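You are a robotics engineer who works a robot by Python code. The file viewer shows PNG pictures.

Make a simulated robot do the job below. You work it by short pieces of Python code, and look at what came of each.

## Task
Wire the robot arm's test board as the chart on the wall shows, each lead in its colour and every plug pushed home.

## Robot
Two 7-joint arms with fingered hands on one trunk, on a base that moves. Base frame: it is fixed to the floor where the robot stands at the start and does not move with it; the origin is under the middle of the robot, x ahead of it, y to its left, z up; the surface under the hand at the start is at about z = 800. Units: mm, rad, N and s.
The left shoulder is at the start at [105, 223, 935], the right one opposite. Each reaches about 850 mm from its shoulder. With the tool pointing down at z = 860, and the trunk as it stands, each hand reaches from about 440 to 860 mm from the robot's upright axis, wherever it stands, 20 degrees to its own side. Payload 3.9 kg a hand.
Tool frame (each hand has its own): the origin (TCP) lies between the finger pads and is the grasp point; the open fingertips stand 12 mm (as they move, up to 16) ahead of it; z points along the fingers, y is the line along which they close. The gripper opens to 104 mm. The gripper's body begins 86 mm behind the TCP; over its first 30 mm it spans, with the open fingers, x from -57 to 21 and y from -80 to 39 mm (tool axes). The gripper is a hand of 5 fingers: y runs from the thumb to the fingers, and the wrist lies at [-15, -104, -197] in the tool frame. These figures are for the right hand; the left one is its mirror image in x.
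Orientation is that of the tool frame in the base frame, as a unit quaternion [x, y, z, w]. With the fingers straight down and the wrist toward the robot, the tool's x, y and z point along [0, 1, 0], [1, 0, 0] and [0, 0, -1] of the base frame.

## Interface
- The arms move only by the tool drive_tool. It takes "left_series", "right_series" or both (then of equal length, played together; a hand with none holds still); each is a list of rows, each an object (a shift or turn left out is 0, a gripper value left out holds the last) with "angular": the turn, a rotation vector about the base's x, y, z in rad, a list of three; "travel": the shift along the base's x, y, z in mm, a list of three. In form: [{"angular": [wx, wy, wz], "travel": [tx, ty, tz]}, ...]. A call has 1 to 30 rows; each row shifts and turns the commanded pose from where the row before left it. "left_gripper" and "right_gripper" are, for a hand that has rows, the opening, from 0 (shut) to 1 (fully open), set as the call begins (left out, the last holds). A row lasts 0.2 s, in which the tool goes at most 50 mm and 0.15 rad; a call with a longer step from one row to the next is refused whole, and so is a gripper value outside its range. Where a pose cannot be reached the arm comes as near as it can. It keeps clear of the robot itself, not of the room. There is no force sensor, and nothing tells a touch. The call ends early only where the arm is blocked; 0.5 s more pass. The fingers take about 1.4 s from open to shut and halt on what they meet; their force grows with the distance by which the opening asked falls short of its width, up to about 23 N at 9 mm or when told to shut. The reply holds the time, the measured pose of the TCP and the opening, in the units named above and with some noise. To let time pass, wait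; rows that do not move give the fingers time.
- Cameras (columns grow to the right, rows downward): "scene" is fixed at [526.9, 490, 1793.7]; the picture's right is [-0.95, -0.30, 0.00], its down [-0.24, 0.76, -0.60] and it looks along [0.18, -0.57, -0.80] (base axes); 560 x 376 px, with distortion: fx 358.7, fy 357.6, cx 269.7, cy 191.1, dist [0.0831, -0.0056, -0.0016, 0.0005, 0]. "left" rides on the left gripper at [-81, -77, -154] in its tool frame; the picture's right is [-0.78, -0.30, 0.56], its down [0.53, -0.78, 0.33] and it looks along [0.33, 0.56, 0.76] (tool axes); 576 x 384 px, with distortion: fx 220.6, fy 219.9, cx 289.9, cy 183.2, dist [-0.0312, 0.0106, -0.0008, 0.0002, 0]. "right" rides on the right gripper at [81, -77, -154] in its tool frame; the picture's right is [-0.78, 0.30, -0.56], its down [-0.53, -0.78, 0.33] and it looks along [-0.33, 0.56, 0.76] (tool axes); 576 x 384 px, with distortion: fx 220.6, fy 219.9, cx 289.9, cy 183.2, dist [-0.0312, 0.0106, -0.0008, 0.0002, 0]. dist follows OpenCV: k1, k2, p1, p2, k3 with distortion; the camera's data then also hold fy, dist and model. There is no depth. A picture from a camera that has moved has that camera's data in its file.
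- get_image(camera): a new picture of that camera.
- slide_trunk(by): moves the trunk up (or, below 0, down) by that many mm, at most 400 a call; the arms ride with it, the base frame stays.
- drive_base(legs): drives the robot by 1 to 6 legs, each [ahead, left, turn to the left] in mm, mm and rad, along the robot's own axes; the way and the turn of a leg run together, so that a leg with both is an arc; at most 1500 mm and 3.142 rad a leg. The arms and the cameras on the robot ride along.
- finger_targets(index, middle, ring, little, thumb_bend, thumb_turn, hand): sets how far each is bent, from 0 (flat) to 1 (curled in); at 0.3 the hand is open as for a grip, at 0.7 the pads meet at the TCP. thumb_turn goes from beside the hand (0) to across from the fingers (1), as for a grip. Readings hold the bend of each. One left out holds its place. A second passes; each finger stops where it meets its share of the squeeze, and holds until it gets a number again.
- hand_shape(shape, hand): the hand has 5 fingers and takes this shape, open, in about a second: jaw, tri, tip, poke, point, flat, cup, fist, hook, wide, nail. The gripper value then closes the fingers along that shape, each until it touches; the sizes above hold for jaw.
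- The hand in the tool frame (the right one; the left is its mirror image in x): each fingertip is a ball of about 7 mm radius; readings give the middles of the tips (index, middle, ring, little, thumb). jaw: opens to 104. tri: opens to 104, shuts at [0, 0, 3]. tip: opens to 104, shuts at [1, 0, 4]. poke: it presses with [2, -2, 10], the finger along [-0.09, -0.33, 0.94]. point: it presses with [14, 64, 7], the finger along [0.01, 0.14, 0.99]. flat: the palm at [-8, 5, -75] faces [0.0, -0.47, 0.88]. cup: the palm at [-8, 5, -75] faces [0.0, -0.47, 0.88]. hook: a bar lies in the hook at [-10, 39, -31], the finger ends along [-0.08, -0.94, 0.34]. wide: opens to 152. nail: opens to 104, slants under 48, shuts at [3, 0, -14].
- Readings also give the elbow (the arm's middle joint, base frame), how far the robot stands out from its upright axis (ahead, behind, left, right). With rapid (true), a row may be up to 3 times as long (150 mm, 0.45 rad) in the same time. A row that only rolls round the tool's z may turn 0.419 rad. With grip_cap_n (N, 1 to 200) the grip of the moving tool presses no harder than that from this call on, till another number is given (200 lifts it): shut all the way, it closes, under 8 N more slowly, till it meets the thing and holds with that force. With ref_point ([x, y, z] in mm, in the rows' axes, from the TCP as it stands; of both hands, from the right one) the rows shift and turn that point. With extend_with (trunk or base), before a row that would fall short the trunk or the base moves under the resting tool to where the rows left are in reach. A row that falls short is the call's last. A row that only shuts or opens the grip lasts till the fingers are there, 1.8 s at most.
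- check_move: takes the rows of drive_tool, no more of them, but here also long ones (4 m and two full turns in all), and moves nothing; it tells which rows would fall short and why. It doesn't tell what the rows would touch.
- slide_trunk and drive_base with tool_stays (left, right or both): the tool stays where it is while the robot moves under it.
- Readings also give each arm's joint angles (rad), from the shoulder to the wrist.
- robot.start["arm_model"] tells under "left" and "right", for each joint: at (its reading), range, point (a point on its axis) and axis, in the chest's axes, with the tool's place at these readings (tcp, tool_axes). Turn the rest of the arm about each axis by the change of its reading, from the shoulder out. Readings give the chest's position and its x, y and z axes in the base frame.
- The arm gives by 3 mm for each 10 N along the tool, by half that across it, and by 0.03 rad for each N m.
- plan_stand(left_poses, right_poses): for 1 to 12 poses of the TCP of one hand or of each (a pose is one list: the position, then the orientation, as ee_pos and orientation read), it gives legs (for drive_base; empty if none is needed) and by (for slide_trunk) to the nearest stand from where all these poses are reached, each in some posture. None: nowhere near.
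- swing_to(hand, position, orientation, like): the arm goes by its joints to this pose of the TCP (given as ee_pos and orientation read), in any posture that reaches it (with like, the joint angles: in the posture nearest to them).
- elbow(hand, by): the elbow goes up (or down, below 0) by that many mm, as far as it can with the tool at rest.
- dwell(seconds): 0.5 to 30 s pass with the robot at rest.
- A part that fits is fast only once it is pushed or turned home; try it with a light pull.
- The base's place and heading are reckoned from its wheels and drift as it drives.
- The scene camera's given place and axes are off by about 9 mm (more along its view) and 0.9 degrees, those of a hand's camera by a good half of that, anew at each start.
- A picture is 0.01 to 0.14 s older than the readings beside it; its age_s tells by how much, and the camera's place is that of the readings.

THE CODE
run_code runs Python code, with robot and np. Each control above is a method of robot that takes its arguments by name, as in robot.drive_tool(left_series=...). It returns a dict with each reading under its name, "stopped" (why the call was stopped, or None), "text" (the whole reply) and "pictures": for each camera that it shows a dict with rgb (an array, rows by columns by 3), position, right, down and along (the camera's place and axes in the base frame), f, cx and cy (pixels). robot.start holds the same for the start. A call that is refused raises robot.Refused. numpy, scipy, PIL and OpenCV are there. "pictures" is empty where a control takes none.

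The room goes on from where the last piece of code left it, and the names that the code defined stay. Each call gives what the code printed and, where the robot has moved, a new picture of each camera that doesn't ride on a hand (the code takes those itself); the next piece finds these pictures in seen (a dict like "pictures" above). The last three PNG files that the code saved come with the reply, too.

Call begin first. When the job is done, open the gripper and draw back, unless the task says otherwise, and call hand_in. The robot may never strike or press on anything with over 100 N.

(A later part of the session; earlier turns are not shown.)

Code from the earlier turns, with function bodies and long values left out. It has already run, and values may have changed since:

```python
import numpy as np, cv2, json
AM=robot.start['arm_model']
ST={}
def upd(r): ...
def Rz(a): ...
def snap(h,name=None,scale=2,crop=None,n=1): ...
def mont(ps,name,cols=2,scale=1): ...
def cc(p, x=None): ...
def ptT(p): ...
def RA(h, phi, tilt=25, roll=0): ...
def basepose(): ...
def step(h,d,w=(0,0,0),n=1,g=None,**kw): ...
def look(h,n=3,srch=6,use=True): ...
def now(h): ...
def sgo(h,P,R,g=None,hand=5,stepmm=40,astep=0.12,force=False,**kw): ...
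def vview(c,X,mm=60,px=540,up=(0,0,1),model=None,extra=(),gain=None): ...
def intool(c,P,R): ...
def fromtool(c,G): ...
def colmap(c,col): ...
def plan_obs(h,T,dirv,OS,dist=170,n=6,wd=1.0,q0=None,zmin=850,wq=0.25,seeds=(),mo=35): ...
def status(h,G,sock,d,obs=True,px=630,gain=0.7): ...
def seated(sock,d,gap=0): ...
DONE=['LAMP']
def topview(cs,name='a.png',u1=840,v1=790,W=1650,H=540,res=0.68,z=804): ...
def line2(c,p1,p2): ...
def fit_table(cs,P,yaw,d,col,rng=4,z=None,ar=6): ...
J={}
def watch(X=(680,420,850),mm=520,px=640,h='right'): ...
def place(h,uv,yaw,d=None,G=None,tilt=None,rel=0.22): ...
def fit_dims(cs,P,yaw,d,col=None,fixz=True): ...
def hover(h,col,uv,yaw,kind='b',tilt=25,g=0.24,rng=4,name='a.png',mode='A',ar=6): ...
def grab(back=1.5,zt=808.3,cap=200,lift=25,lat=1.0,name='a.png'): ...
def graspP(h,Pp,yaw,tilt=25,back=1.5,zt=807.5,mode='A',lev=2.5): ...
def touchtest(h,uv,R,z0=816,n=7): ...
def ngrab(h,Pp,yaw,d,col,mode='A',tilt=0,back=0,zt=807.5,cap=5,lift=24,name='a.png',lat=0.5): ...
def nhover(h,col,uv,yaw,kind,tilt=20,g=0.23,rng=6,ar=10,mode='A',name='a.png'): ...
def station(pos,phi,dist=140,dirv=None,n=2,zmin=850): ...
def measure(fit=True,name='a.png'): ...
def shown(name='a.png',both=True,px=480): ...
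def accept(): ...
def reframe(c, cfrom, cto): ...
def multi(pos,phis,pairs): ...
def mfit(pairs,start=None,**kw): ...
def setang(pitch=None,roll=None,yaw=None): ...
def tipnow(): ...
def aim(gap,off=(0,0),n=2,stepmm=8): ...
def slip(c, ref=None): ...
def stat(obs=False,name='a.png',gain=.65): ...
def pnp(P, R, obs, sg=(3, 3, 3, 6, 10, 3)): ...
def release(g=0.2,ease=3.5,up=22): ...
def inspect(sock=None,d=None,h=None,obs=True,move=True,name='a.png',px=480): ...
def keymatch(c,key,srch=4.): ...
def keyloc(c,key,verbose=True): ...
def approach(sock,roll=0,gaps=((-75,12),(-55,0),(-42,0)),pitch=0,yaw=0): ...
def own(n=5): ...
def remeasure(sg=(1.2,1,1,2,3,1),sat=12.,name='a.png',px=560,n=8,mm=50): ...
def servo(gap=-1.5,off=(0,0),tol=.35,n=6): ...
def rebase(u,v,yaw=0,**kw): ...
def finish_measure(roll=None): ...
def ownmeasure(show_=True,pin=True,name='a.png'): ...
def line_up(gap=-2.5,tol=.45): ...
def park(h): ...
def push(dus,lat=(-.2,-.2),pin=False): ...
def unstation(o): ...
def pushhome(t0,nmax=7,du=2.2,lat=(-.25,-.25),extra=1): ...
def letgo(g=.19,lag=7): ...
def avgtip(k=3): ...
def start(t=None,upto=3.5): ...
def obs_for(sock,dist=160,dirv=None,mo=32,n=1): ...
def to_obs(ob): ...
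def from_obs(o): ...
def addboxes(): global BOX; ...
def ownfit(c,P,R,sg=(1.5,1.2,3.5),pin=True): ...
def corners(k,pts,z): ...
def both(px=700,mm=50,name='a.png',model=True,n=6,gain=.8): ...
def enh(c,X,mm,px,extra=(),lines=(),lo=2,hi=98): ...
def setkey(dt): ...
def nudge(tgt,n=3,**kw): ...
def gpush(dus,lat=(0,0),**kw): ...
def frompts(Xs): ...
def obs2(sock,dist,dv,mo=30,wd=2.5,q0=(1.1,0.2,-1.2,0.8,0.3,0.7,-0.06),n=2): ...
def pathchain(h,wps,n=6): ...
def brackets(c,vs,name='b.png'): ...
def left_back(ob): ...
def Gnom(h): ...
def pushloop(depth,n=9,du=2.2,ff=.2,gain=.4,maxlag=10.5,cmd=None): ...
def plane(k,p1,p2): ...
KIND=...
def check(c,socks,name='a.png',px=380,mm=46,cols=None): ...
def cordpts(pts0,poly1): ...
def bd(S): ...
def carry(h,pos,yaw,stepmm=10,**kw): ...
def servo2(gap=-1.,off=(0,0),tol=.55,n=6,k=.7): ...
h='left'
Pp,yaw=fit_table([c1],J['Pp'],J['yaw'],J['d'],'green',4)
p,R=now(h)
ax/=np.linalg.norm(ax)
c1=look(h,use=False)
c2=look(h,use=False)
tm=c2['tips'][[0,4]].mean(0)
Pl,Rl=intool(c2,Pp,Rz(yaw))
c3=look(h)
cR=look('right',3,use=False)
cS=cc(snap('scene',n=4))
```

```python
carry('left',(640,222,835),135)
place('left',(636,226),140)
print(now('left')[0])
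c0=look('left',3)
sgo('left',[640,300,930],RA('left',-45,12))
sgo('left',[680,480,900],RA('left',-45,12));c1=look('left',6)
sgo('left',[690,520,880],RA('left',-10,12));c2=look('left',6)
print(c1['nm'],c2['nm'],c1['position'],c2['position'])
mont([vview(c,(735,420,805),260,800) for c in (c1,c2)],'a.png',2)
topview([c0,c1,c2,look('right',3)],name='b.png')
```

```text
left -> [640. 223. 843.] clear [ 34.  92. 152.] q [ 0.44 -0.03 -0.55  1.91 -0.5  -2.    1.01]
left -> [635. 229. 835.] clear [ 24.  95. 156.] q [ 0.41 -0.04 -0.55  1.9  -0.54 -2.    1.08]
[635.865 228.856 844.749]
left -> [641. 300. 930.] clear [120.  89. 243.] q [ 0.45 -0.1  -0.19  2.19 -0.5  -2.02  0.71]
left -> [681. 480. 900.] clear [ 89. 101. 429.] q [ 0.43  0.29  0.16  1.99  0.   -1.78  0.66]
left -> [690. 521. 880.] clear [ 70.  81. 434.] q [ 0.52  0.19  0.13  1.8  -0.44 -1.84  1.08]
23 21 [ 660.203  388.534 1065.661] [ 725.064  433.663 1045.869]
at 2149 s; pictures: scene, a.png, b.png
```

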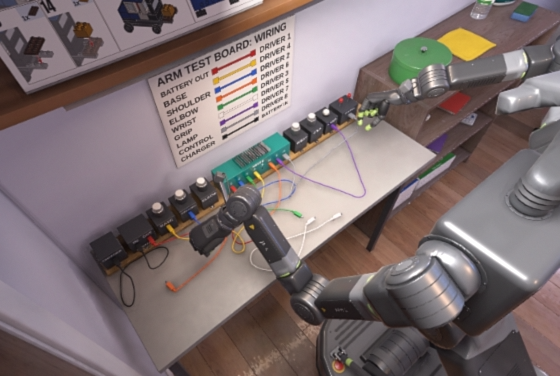

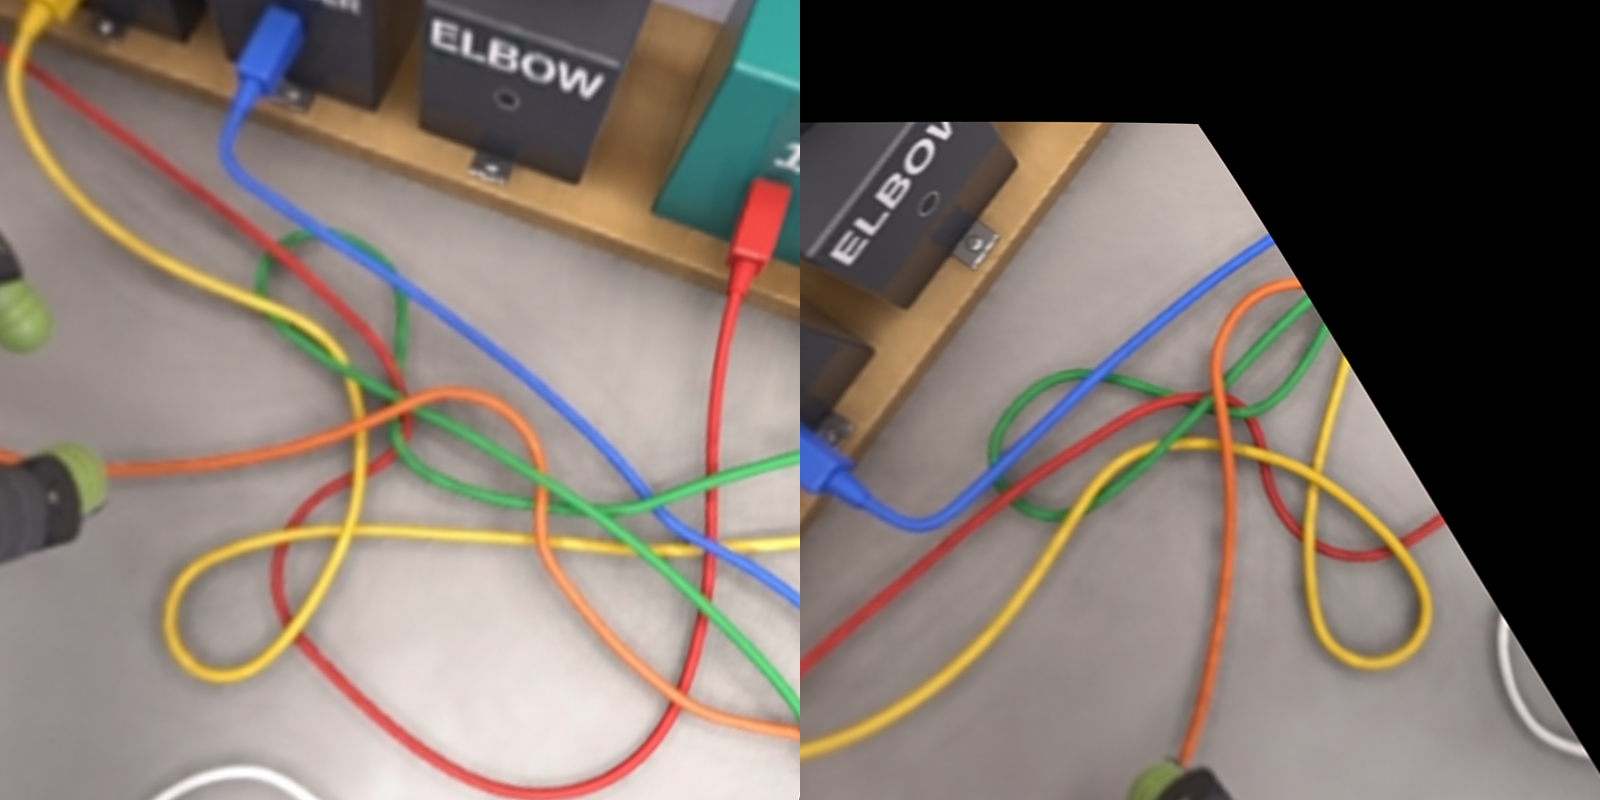

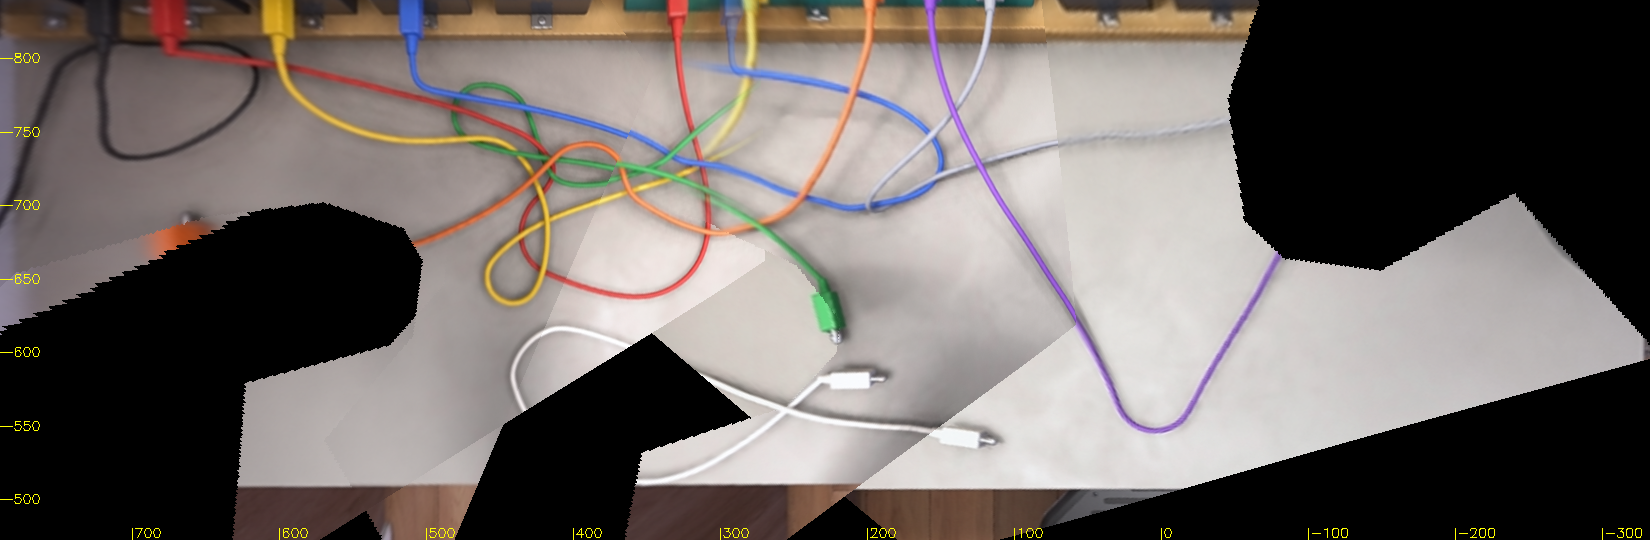

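```python
sgo('left',[620,650,890],RA('left',15,25));c=look('left',5);print(c['nm'])
topview([c],name='b.png',u1=760,v1=760,W=1000,H=800,res=.2,z=805)
```

```text
left -> [618. 650. 892.] clear [ 82. 109. 463.] q [ 0.4   0.26  0.43  1.9  -0.48 -1.75  1.29]
10
at 2151 s; pictures: scene, b.png
```

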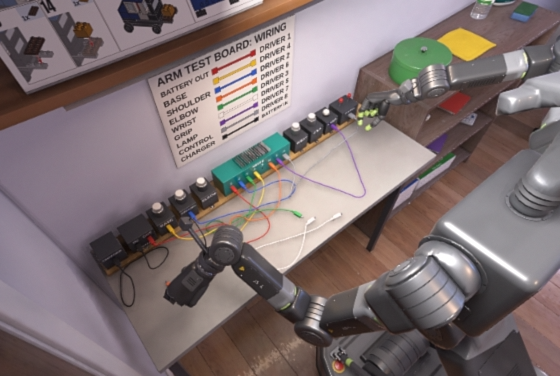

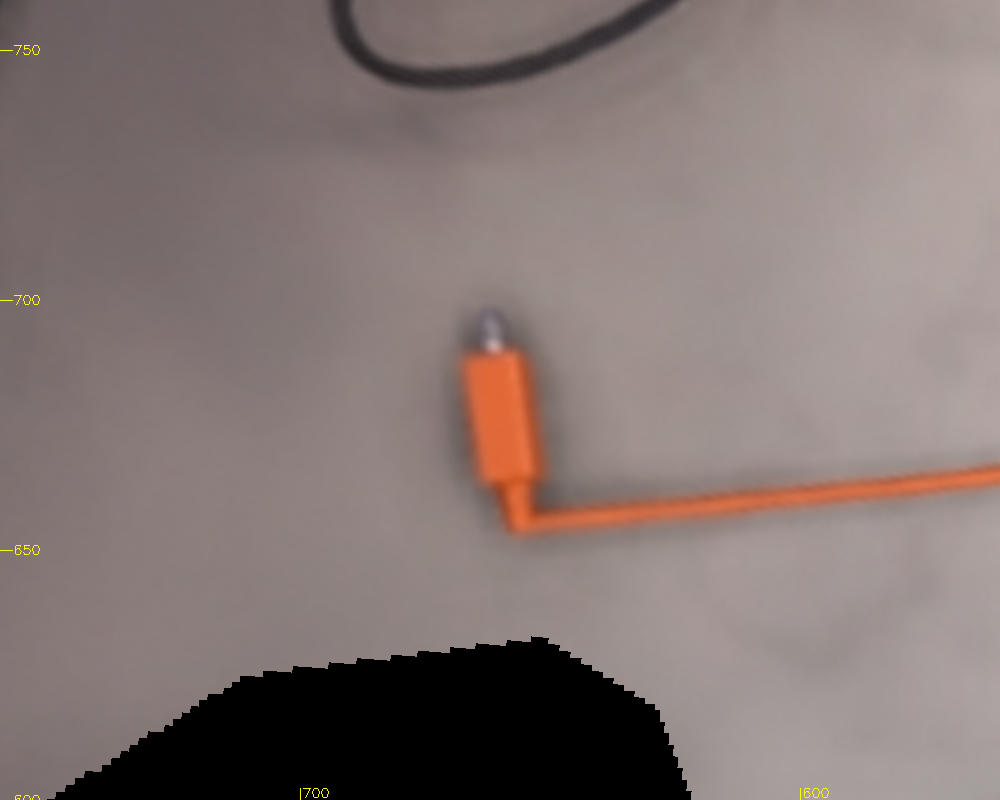

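```python
hover('left','orange',(676.5,659.3),8,rng=4,g=.2)
```

```text
left -> [635. 654. 874.] clear [ 64. 108. 466.] q [ 0.36  0.28  0.41  1.85 -0.41 -1.64  1.25]
plug [676.  659.9] yaw 10.3 score 0.39
matches 10 9 bias [-0.6 -0.8  0.5] clear [ 28.  93. 463.]
at 2152 s; pictures: scene, a.png
```

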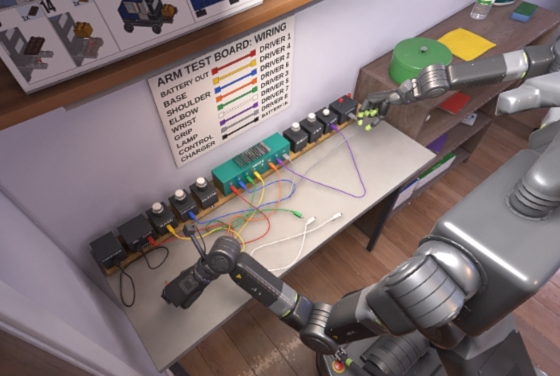

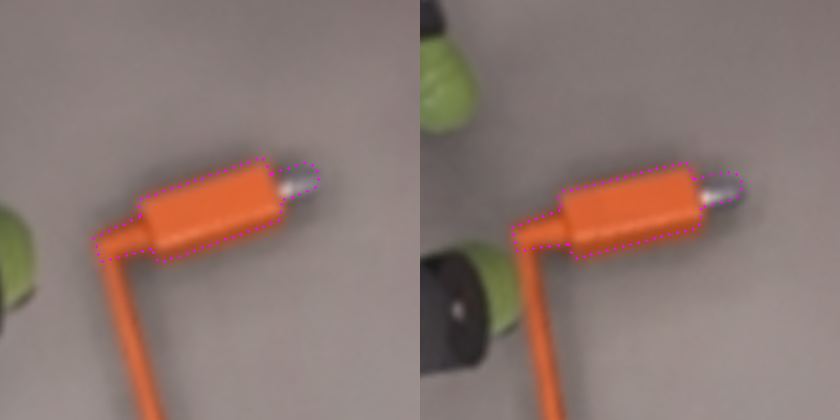

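```python
J['yaw']=9.
grab(back=2.5,zt=808,lat=0)
```

```text
tips [[671.5, 676.3, 811.0], [676.2, 641.0, 811.2]]
width 8.4 [-1.5, 9.1, 3.8] [-0.7, -12.4, 2.0]
at 2158 s; pictures: scene, a.png
```

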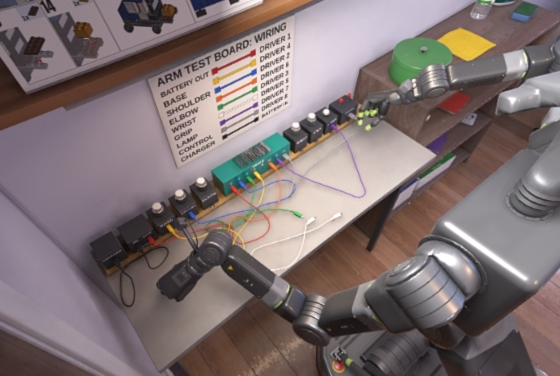

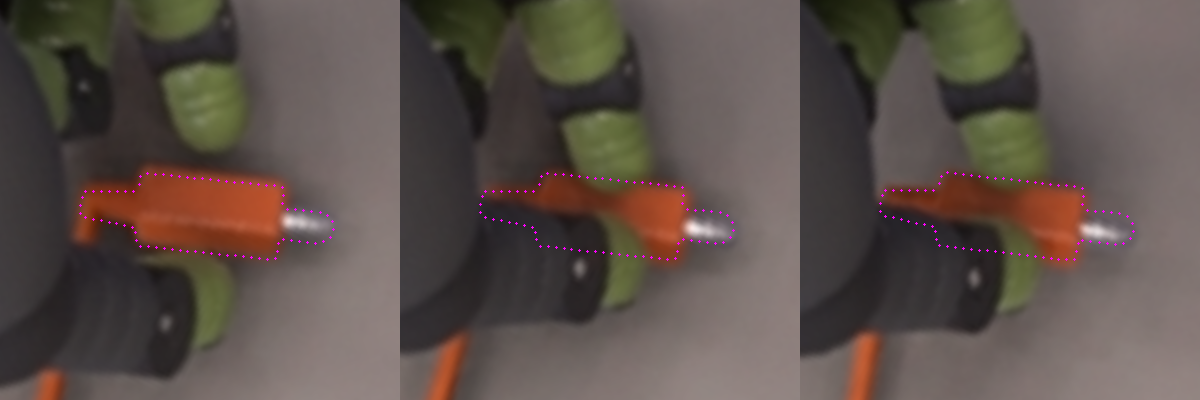

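```python
carry('left',(690,600,862),0)
carry('left',(700,470,872),0)
rebase(187,252,tool_stays='left')
print(ST['left_width'],basepose())
ob=obs2('ELBOW',185,[-.40,-.86,.3],wd=1.3,q0=[0.85,0.05,-0.8,0.92,0.03,0.31,-0.09])
```

```text
left -> [687. 601. 871.] clear [ 60.  94. 458.] q [ 0.42  0.22  0.3   1.79 -0.42 -1.58  1.24]
left -> [695. 470. 880.] clear [ 72.  89. 373.] q [ 0.44  0.14 -0.03  1.89 -0.56 -1.81  1.46]
reloc [16, 75] shift [-0.827 -3.19 ] mrad -0.8 med 0.04
reloc [17, 74] shift [-0.008 -0.025] mrad 0.3 med 0.05
base [187.302 251.694  -0.575]
clear [ 71.  84. 240.] [163. 240. 240.]
7.4 [187.302 251.694  -0.575]
holder {'ik': np.float64(0.02), 'hand': np.float64(5.18), 'arm': np.float64(72.46), 'oth': np.float64(190.69), 'q': array([ 0.8 , -0.14, -0.35,  1.16, -0.66, -1.74,  1.89])}
cost 1.9 D 223 env 29 oth 29 q [ 0.89  0.19 -0.84  1.04 -0.05  0.28  0.05] P [890. 279. 958.] cam [718. 229. 891.] uv [60. 60.]
cost 2.8 D 235 env 30 oth 29 q [ 0.87  0.23 -0.84  1.21  1.24 -0.03 -1.17] P [886. 265. 955.] cam [703. 231. 916.] uv [59. 59.]
at 2168 s; pictures: scene
```

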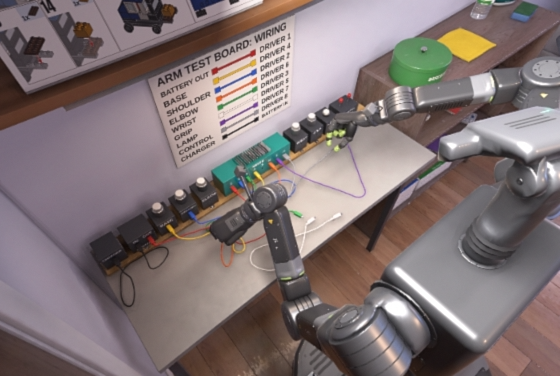

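```python
to_obs(ob)
approach('ELBOW',gaps=((-75,24),(-55,20),(-42,16)))
aim(-14,off=(0,8),n=1); aim(-11,off=(0,1),n=1)
remeasure(sg=(2,2,1.5,6,6,3),mm=60)
brackets(J['cH'],[422.4])
```

```text
right -> [861. 170. 987.] clear [ 61. 137. 190.] q [ 1.19  0.65 -1.48  1.36 -1.96 -0.47  2.51]
right -> [889. 279. 960.] clear [ 32. 101. 121.] q [ 1.16  0.32 -1.46  1.08 -1.92 -0.46  2.41]
left -> [724. 423. 879.] clear [69. 68. 73.] q [ 0.61 -0.06 -0.47  1.64 -0.68 -2.01  1.8 ]
gap -75 matches 13 bias [-1.2  0.5  0.8]
gap -55 matches 11 bias [-1.4  0.1  0.7]
gap -42 matches 8 bias None
tip [-13.7  -1.5   9.8]
tip [-10.9   0.5   1.1]
keyloc 9 shift [-0.    0.56  0.82] res [0.09 1.04]
fit6 d [ 1.1 -0.2  0.4 -2.1 -0.2  3.9] scores [0.418 0.418 0.417]
matches 43 0 tip-sock [-9.77  0.06  2.41] [-2.2 -0.1  3.9] w 7.5
at 2180 s; pictures: scene, a.png, b.png
```

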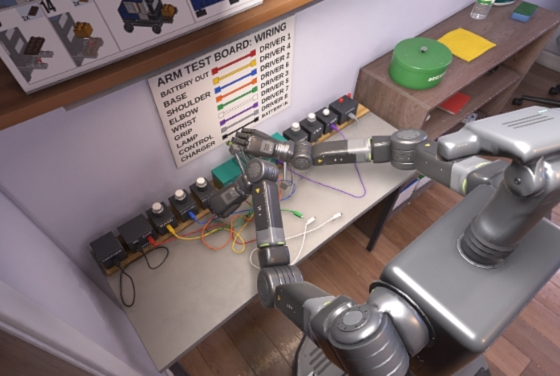

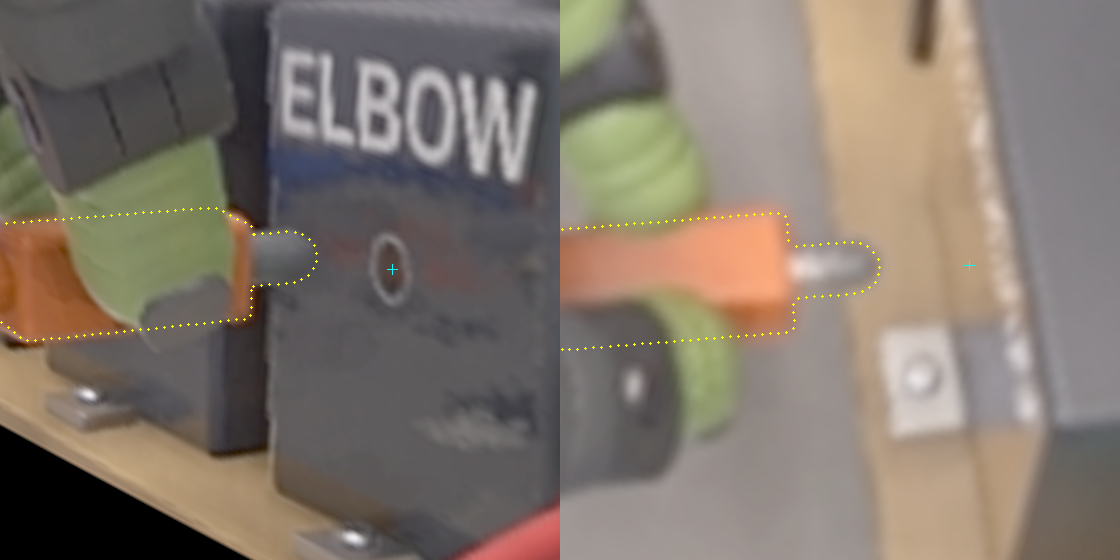

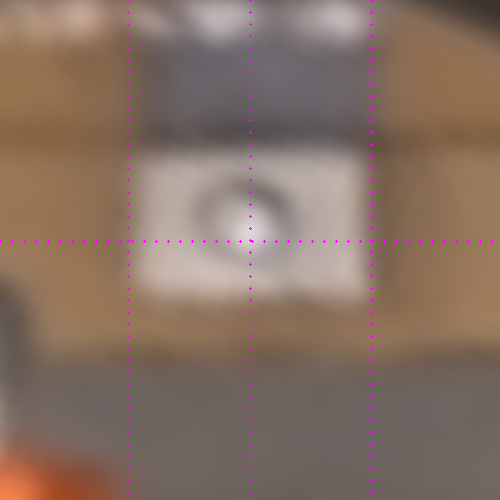

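```python
accept();setkey([0,0,0]);aim(-7,off=(0,.5),n=1);upd(robot.dwell(seconds=.5))
remeasure(sg=(1.5,1.2,1.2,3,3,2))
ok=servo2(off=(0,.3));print(ok)
brackets(J['cH'],[422.4])
```

```text
tip [-7.  -0.2  0.6]
keyloc 11 shift [-0.21  0.51 -0.03] res [0.11 1.93]
fit6 d [ 0.1 -0.2 -0.4  1.1 -0.1  1.4] scores [0.42  0.419 0.419]
matches 44 0 tip-sock [-7.04  0.71  0.17] [ 1.  -0.2  1.6] w 7.5
err [ 6.04 -0.71  0.13] [ 1.  -0.2  1.6] [-0.2  0.5 -0. ]
err [ 1.29 -0.41 -0.15] [ 1.  -0.6  1.6] [-1.1 -0.   0.2]
err [ 0.61  0.51 -0.14] [ 0.3 -0.8  1.8] [0.1 0.4 0.7]
True
at 2183 s; pictures: scene, a.png, b.png
```

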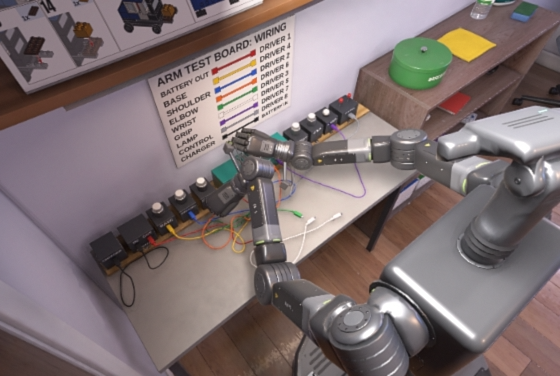

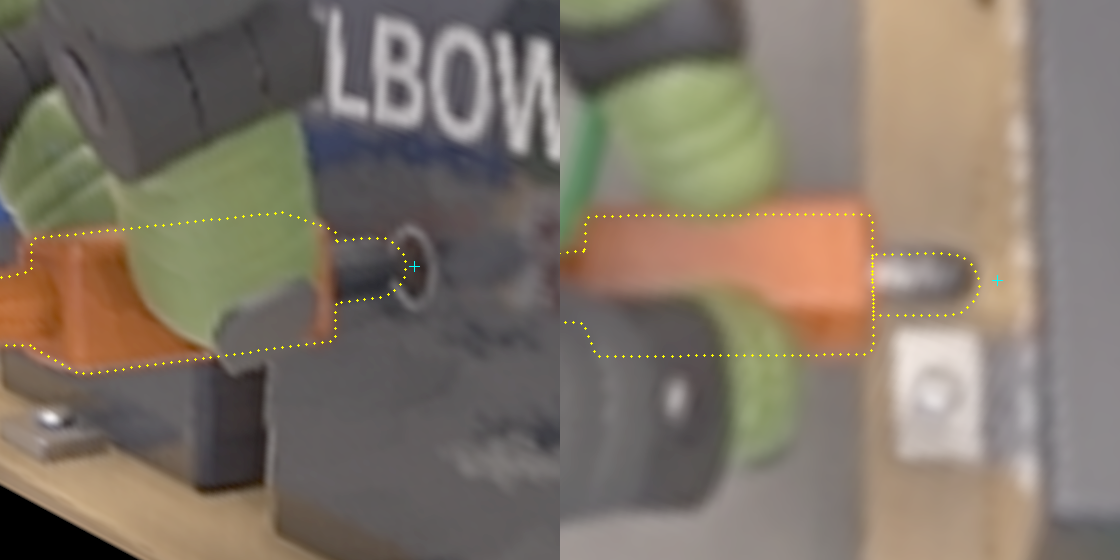

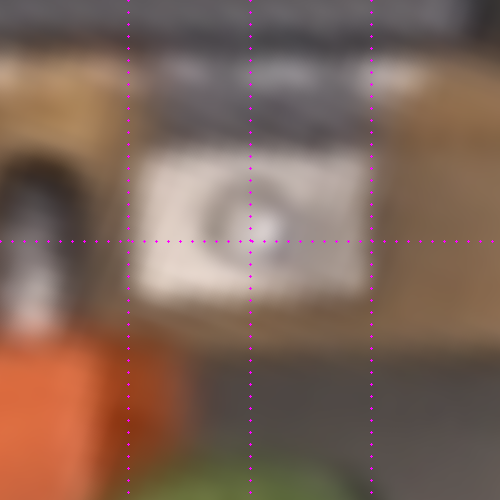

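```python
step('left',[0,-.4,0],n=1)
t=pushloop(9.5,n=10,gain=.12)
```

```text
depth [ 0.3  -1.25  0.19] [-0.2 -1.1  2.1] tips u [-23.7 -23.4] w 7.5 lag 0.3
depth [ 2.96 -1.35  0.23] [-1.7 -1.3  2.3] tips u [-20.  -21.1] w 6.5 lag -0.2
depth [ 2.03 -1.56  0.3 ] [-2.3 -1.   2.4] tips u [-20.1 -21.2] w 6.2 lag 3.0
depth [ 1.98 -1.28 -1.29] [-2.9  1.7  2.5] tips u [-19.3 -20.9] w 6.2 lag 5.2
depth [ 3.91 -1.13 -2.4 ] [-3.3  3.   2.6] tips u [-17.1 -17.6] w 5.0 lag 5.5
depth [ 6.75 -1.57 -2.32] [-3.   3.2  2.6] tips u [-14.4 -15. ] w 5.0 lag 4.8
depth [ 8.88 -1.83 -1.72] [-3.7  2.6  2.8] tips u [-12.3 -13.1] w 5.8 lag 4.9
depth [ 8.91 -1.36 -1.51] [-3.9  2.3  2.8] tips u [-12.2 -13.1] w 5.5 lag 7.1
at 2195 s; pictures: scene, a.png
```

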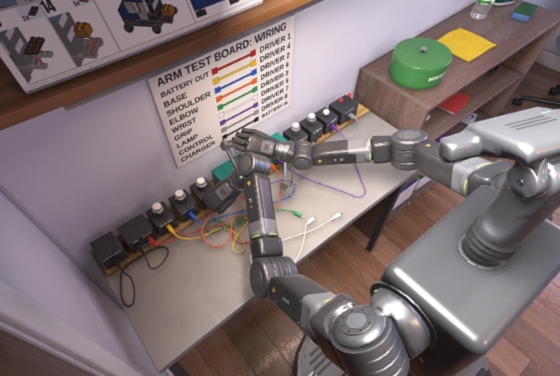

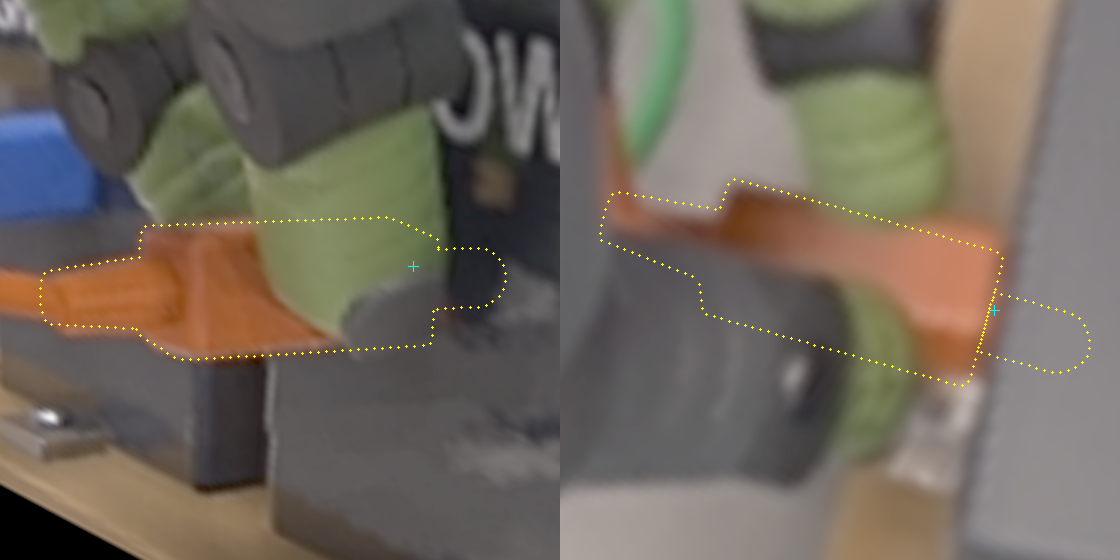

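```python
gpush([1.3],name='b.png',px=480)
letgo(g=.16,lag=8.3)
cs=inspect(obs=True)
```

```text
keyloc 9 shift [ 0.01  0.79 -0.44] res [0.09 0.66]
matches 35 0 tip-sock [ 9.17 -1.6  -1.72] [-3.8  2.8  2.7] w 5.5 tips u [-12.  -12.8]
[49, 0]
at 2202 s; pictures: scene, b.png, a.png
```

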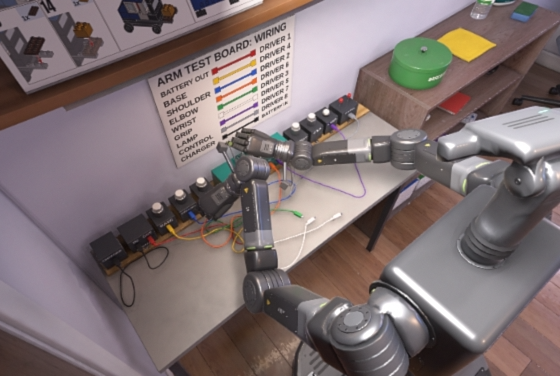

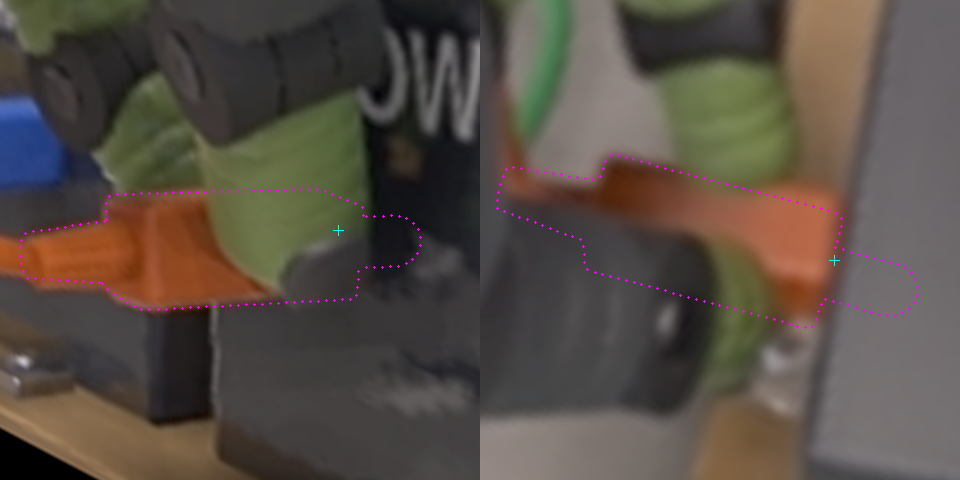

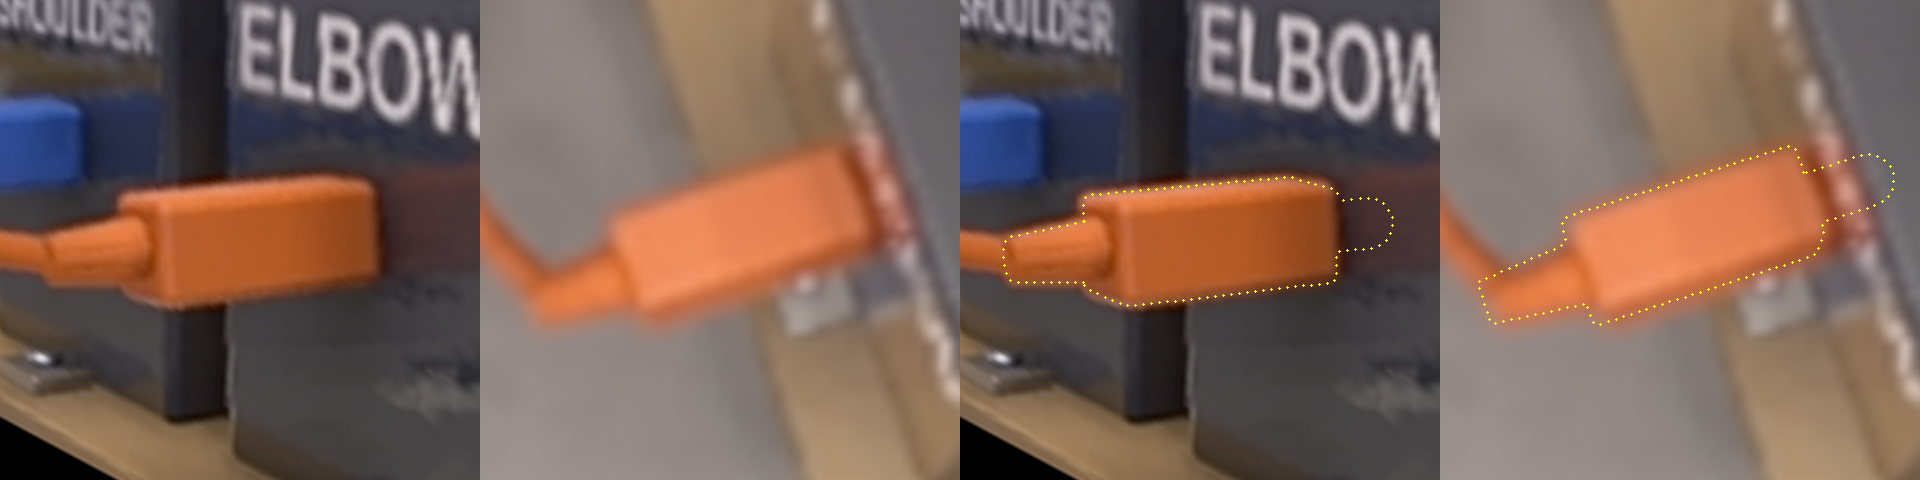

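```python
DONE.append('ELBOW');addboxes();print(DONE,KIND)
from_obs('right')
p,R=now('left');sgo('left',[720,470,930],RA('left',-20,25));sgo('left',[680,500,980],RA('left',-70,28))
rebase(187,205)
print(ptT(ST['left_elbow']).round(),ptT(ST['right_elbow']).round())
cL=look('left',4);cR=look('right',4)
topview([cL,cR,cc(snap('scene',n=3))])
```

```text
['LAMP', 'IN', 'CHG', 'OUT', 'D1', 'D4', 'BASE', 'CONTROL', 'D8', 'D2', 'SHOULDER', 'D7', 'D3', 'D6', 'ELBOW'] {'CHG': 'c', 'IN': 'c', 'OUT': 'b', 'BASE': 'b', 'SHOULDER': 'b', 'ELBOW': 'b', 'D1': 'b', 'D2': 'b', 'D3': 'b', 'D4': 'b', 'D5': 'b', 'D6': 'b', 'D7': 'a', 'D8': 'usb', 'WRIST': 'b', 'GRIP': 'b', 'LAMP': 'a', 'CONTROL': 'usb'}
right -> [857. 171. 989.] clear [ 63. 142. 132.] q [ 1.2   0.66 -1.5   1.38 -1.93 -0.46  2.5 ]
right -> [671.  62. 978.] clear [160. 240. 229.] q [ 1.95  1.13 -2.04  2.04  1.24 -0.62  1.26]
left -> [720. 470. 929.] clear [ 86.  85. 267.] q [ 0.67  0.3  -0.5   1.92 -0.16 -1.99  1.66]
left -> [679. 501. 980.] clear [144.  25. 365.] q [ 0.53  0.66 -0.12  2.1   0.72 -1.58  1.  ]
reloc [52, 68] shift [0.061 2.286] mrad 1.5 med 0.04
base [190.61  203.305  -0.088]
clear [147.  67. 364.] [163. 232. 364.]
[349. 631. 946.] [ 361. -301. 1210.]
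at 2214 s; pictures: scene, a.png
```

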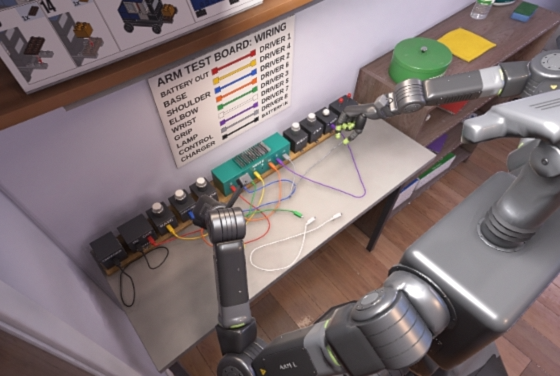

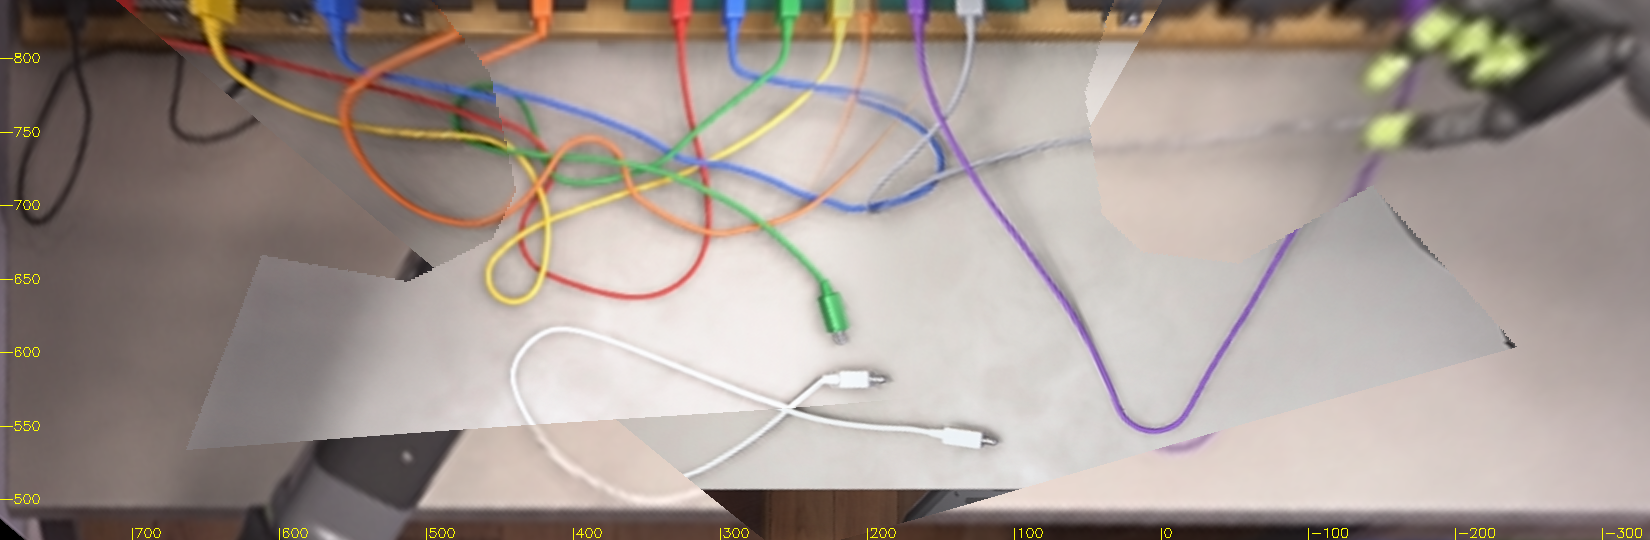

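```python
P,R=graspP('right',[627,224,805.1],191,25);ax=Rz(191)[:,0]
w1=([660,130,930],RA('right',140,25));w2=(P-ax*40+[0,0,65],R);w3=(P,R)
G=Gnom('right')
def wp(pos,yaw): R_=Rz(yaw)@G[1].T;return (np.array(pos,float)-R_@G[0],R_)
wps=[w1,w2,w3,wp((627,224,860),191),wp((650,190,870),120),wp((680,130,875),60),wp((720,60,875),10),wp((735,33,870),0),wp((812,33,846),0)]
for k in range(1,len(wps)+1):
    o,q=pathchain('right',wps[:k],n=4);print(o[-1],q)
print(AM['right']['range'])
```

```text
[  0. 111. 213. 292.] [ 1.58  0.75 -1.72  1.61  2.05 -0.78 -0.12]
[  0.  60. 133. 168.] [ 1.41  0.03 -1.58  0.61  2.26 -1.51 -1.13]
[  0.  -0. 111. 171.] [ 1.3   0.15 -1.62  0.85  2.22 -1.35 -1.11]
[  0.  15. 121. 174.] [ 1.39  0.2  -1.59  0.97  2.24 -1.37 -1.  ]
[  0.  61. 164. 193.] [ 1.63  0.66 -1.98  1.82  1.2  -0.4   1.  ]
[  0.  70. 209. 216.] [ 1.35  0.64 -1.66  2.04  0.46 -1.41  2.21]
[  0.  72. 207. 213.] [ 1.47  0.41 -1.75  1.71  0.78 -1.86  2.84]
[  0.  69. 209. 216.] [ 1.45  0.39 -1.73  1.58  0.81 -1.89  2.89]
[  0.   9. 163. 230.] [ 1.42  0.25 -1.72  1.16  0.76 -1.69  2.7 ]
[[-1.15192, 2.96706], [-0.40143, 2.56563], [-2.56563, 2.56563], [0.03491, 2.51327], [-2.86234, 2.86234], [-2.00713, 2.00713], [-3.00197, 3.00197]]
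at 2214 s; pictures: none, as the robot has not moved
```

```python
sgo('right',*w1)
hover('right','green',(627,224),191,rng=5,g=.2)
```

```text
right -> [660. 131. 930.] clear [115. 215. 291.] q [ 1.64  0.75 -1.8   1.63  2.11 -0.73 -0.13]
right -> [669. 232. 877.] clear [ 62. 136. 167.] q [ 1.42  0.07 -1.61  0.69  2.29 -1.48 -1.11]
plug [627.3 224.3] yaw 194.9 score 0.52
matches 8 12 bias [-0.3 -0.5 -0.2] clear [ 29. 115. 176.]
at 2222 s; pictures: scene, a.png
```

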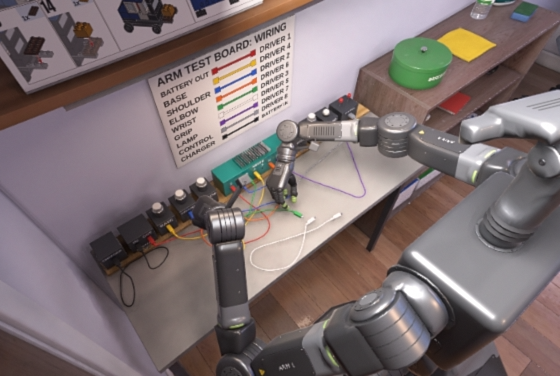

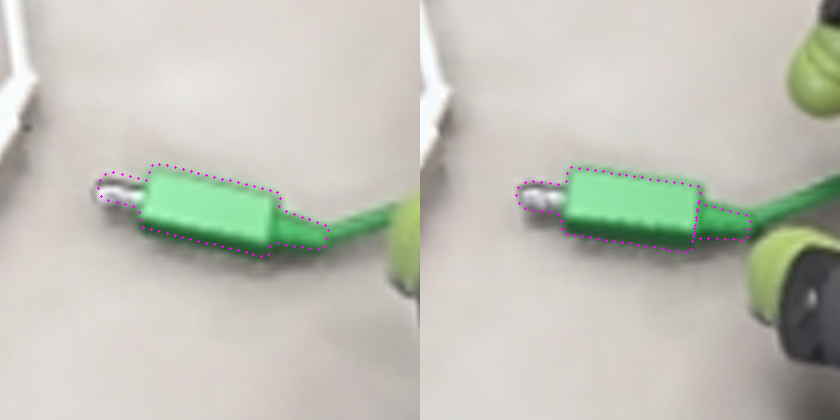

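```python
J['yaw']=194.
grab(back=2.5,zt=807.5,lat=0)
```

```text
tips [[624.6, 241.4, 809.1], [635.0, 208.3, 809.0]]
width 6.9 [1.2, 8.7, 4.0] [2.9, -11.5, 3.3]
at 2228 s; pictures: scene, a.png
```

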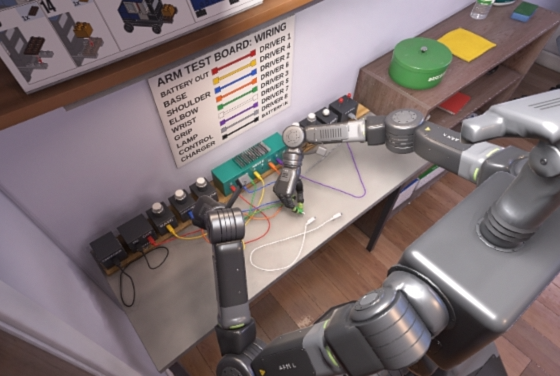

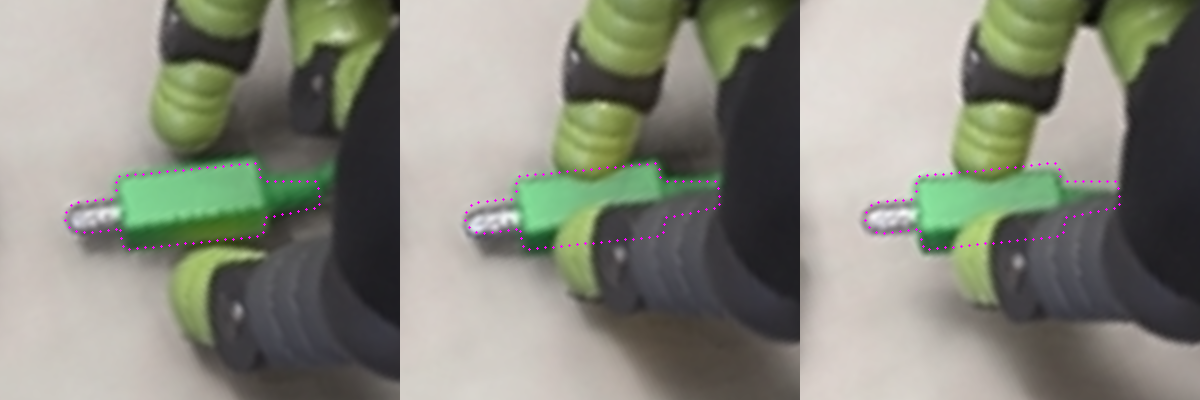

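```python
carry('right',(640,240,870),185)
carry('right',(655,245,885),120)
carry('right',(670,225,885),55)
carry('right',(690,160,880),15)
print(ST['right_width'])
cL=look('left',3,use=False);cR=look('right',3);cS=cc(snap('scene',n=4))
mont([vview(cL,(730,340,820),380,640),vview(cS,(720,330,830),520,640),vview(cR,cR['Pt']+cR['Rt']@[0,0,5],70,640,model=(*fromtool(cR,J['G']),J['d']))],'a.png',3)
```

```text
right -> [644. 239. 878.] clear [ 69. 151. 164.] q [ 1.42  0.2  -1.62  0.98  2.28 -1.3  -0.93]
right -> [655. 242. 891.] clear [ 82. 199. 194.] q [ 1.78  0.45 -2.13  1.77  1.09 -0.34  1.32]
right -> [667. 222. 891.] clear [ 82. 220. 124.] q [ 1.47  0.3  -1.77  1.92  0.58 -1.58  2.45]
right -> [688. 158. 888.] clear [ 77. 210. 137.] q [ 1.39  0.19 -1.66  1.68  0.72 -2.    2.85]
6.5
at 2244 s; pictures: scene, a.png
```

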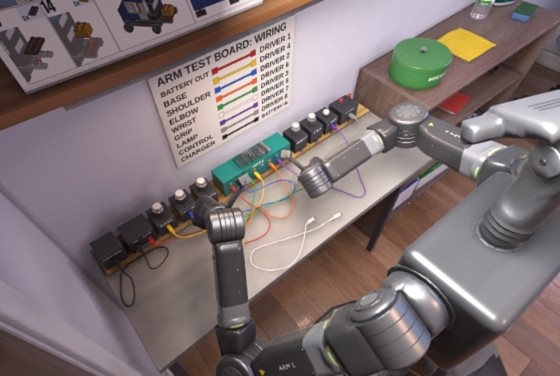

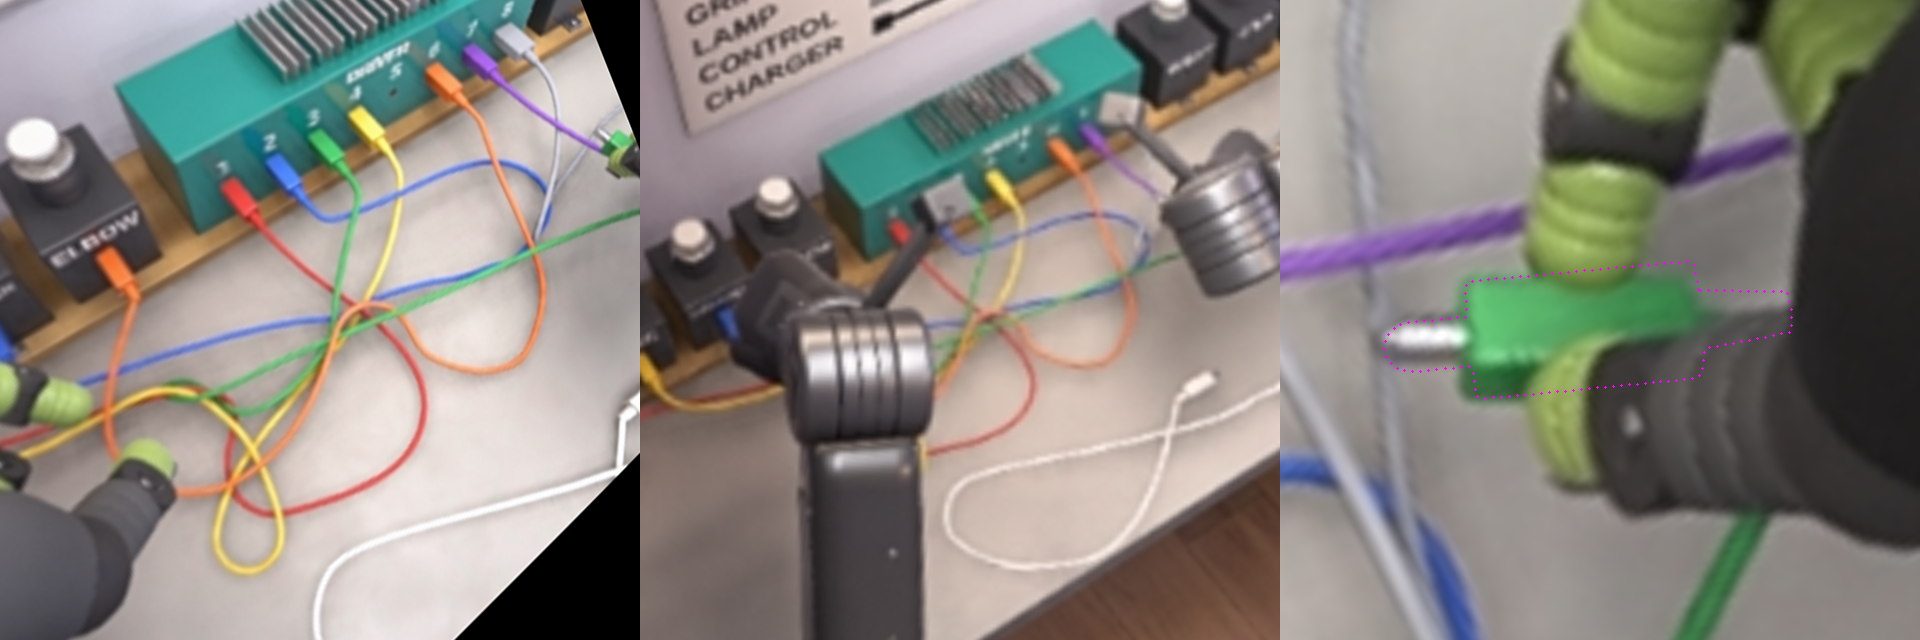

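```python
def tug(pos,yaw):
    carry('right',pos,yaw,stepmm=5);upd(robot.dwell(seconds=.5))
    cL=look('left',3,use=False);cR=look('right',3);print(ST['right_width'])
    return [vview(cL,(745,400,815),240,560),vview(cR,cR['Pt']+cR['Rt']@[0,0,5],70,560,model=(*fromtool(cR,J['G']),J['d']))]
a=tug((700,130,872),10);b=tug((712,100,868),5)
mont([a[0],b[0],a[1],b[1]],'a.png',2)
```

```text
right -> [696. 130. 878.] clear [ 69. 203. 156.] q [ 1.37  0.24 -1.65  1.66  0.71 -2.    2.86]
6.0
right -> [708. 100. 875.] clear [ 65. 201. 175.] q [ 1.37  0.28 -1.64  1.62  0.73 -1.99  2.88]
6.7
at 2252 s; pictures: scene, a.png
```

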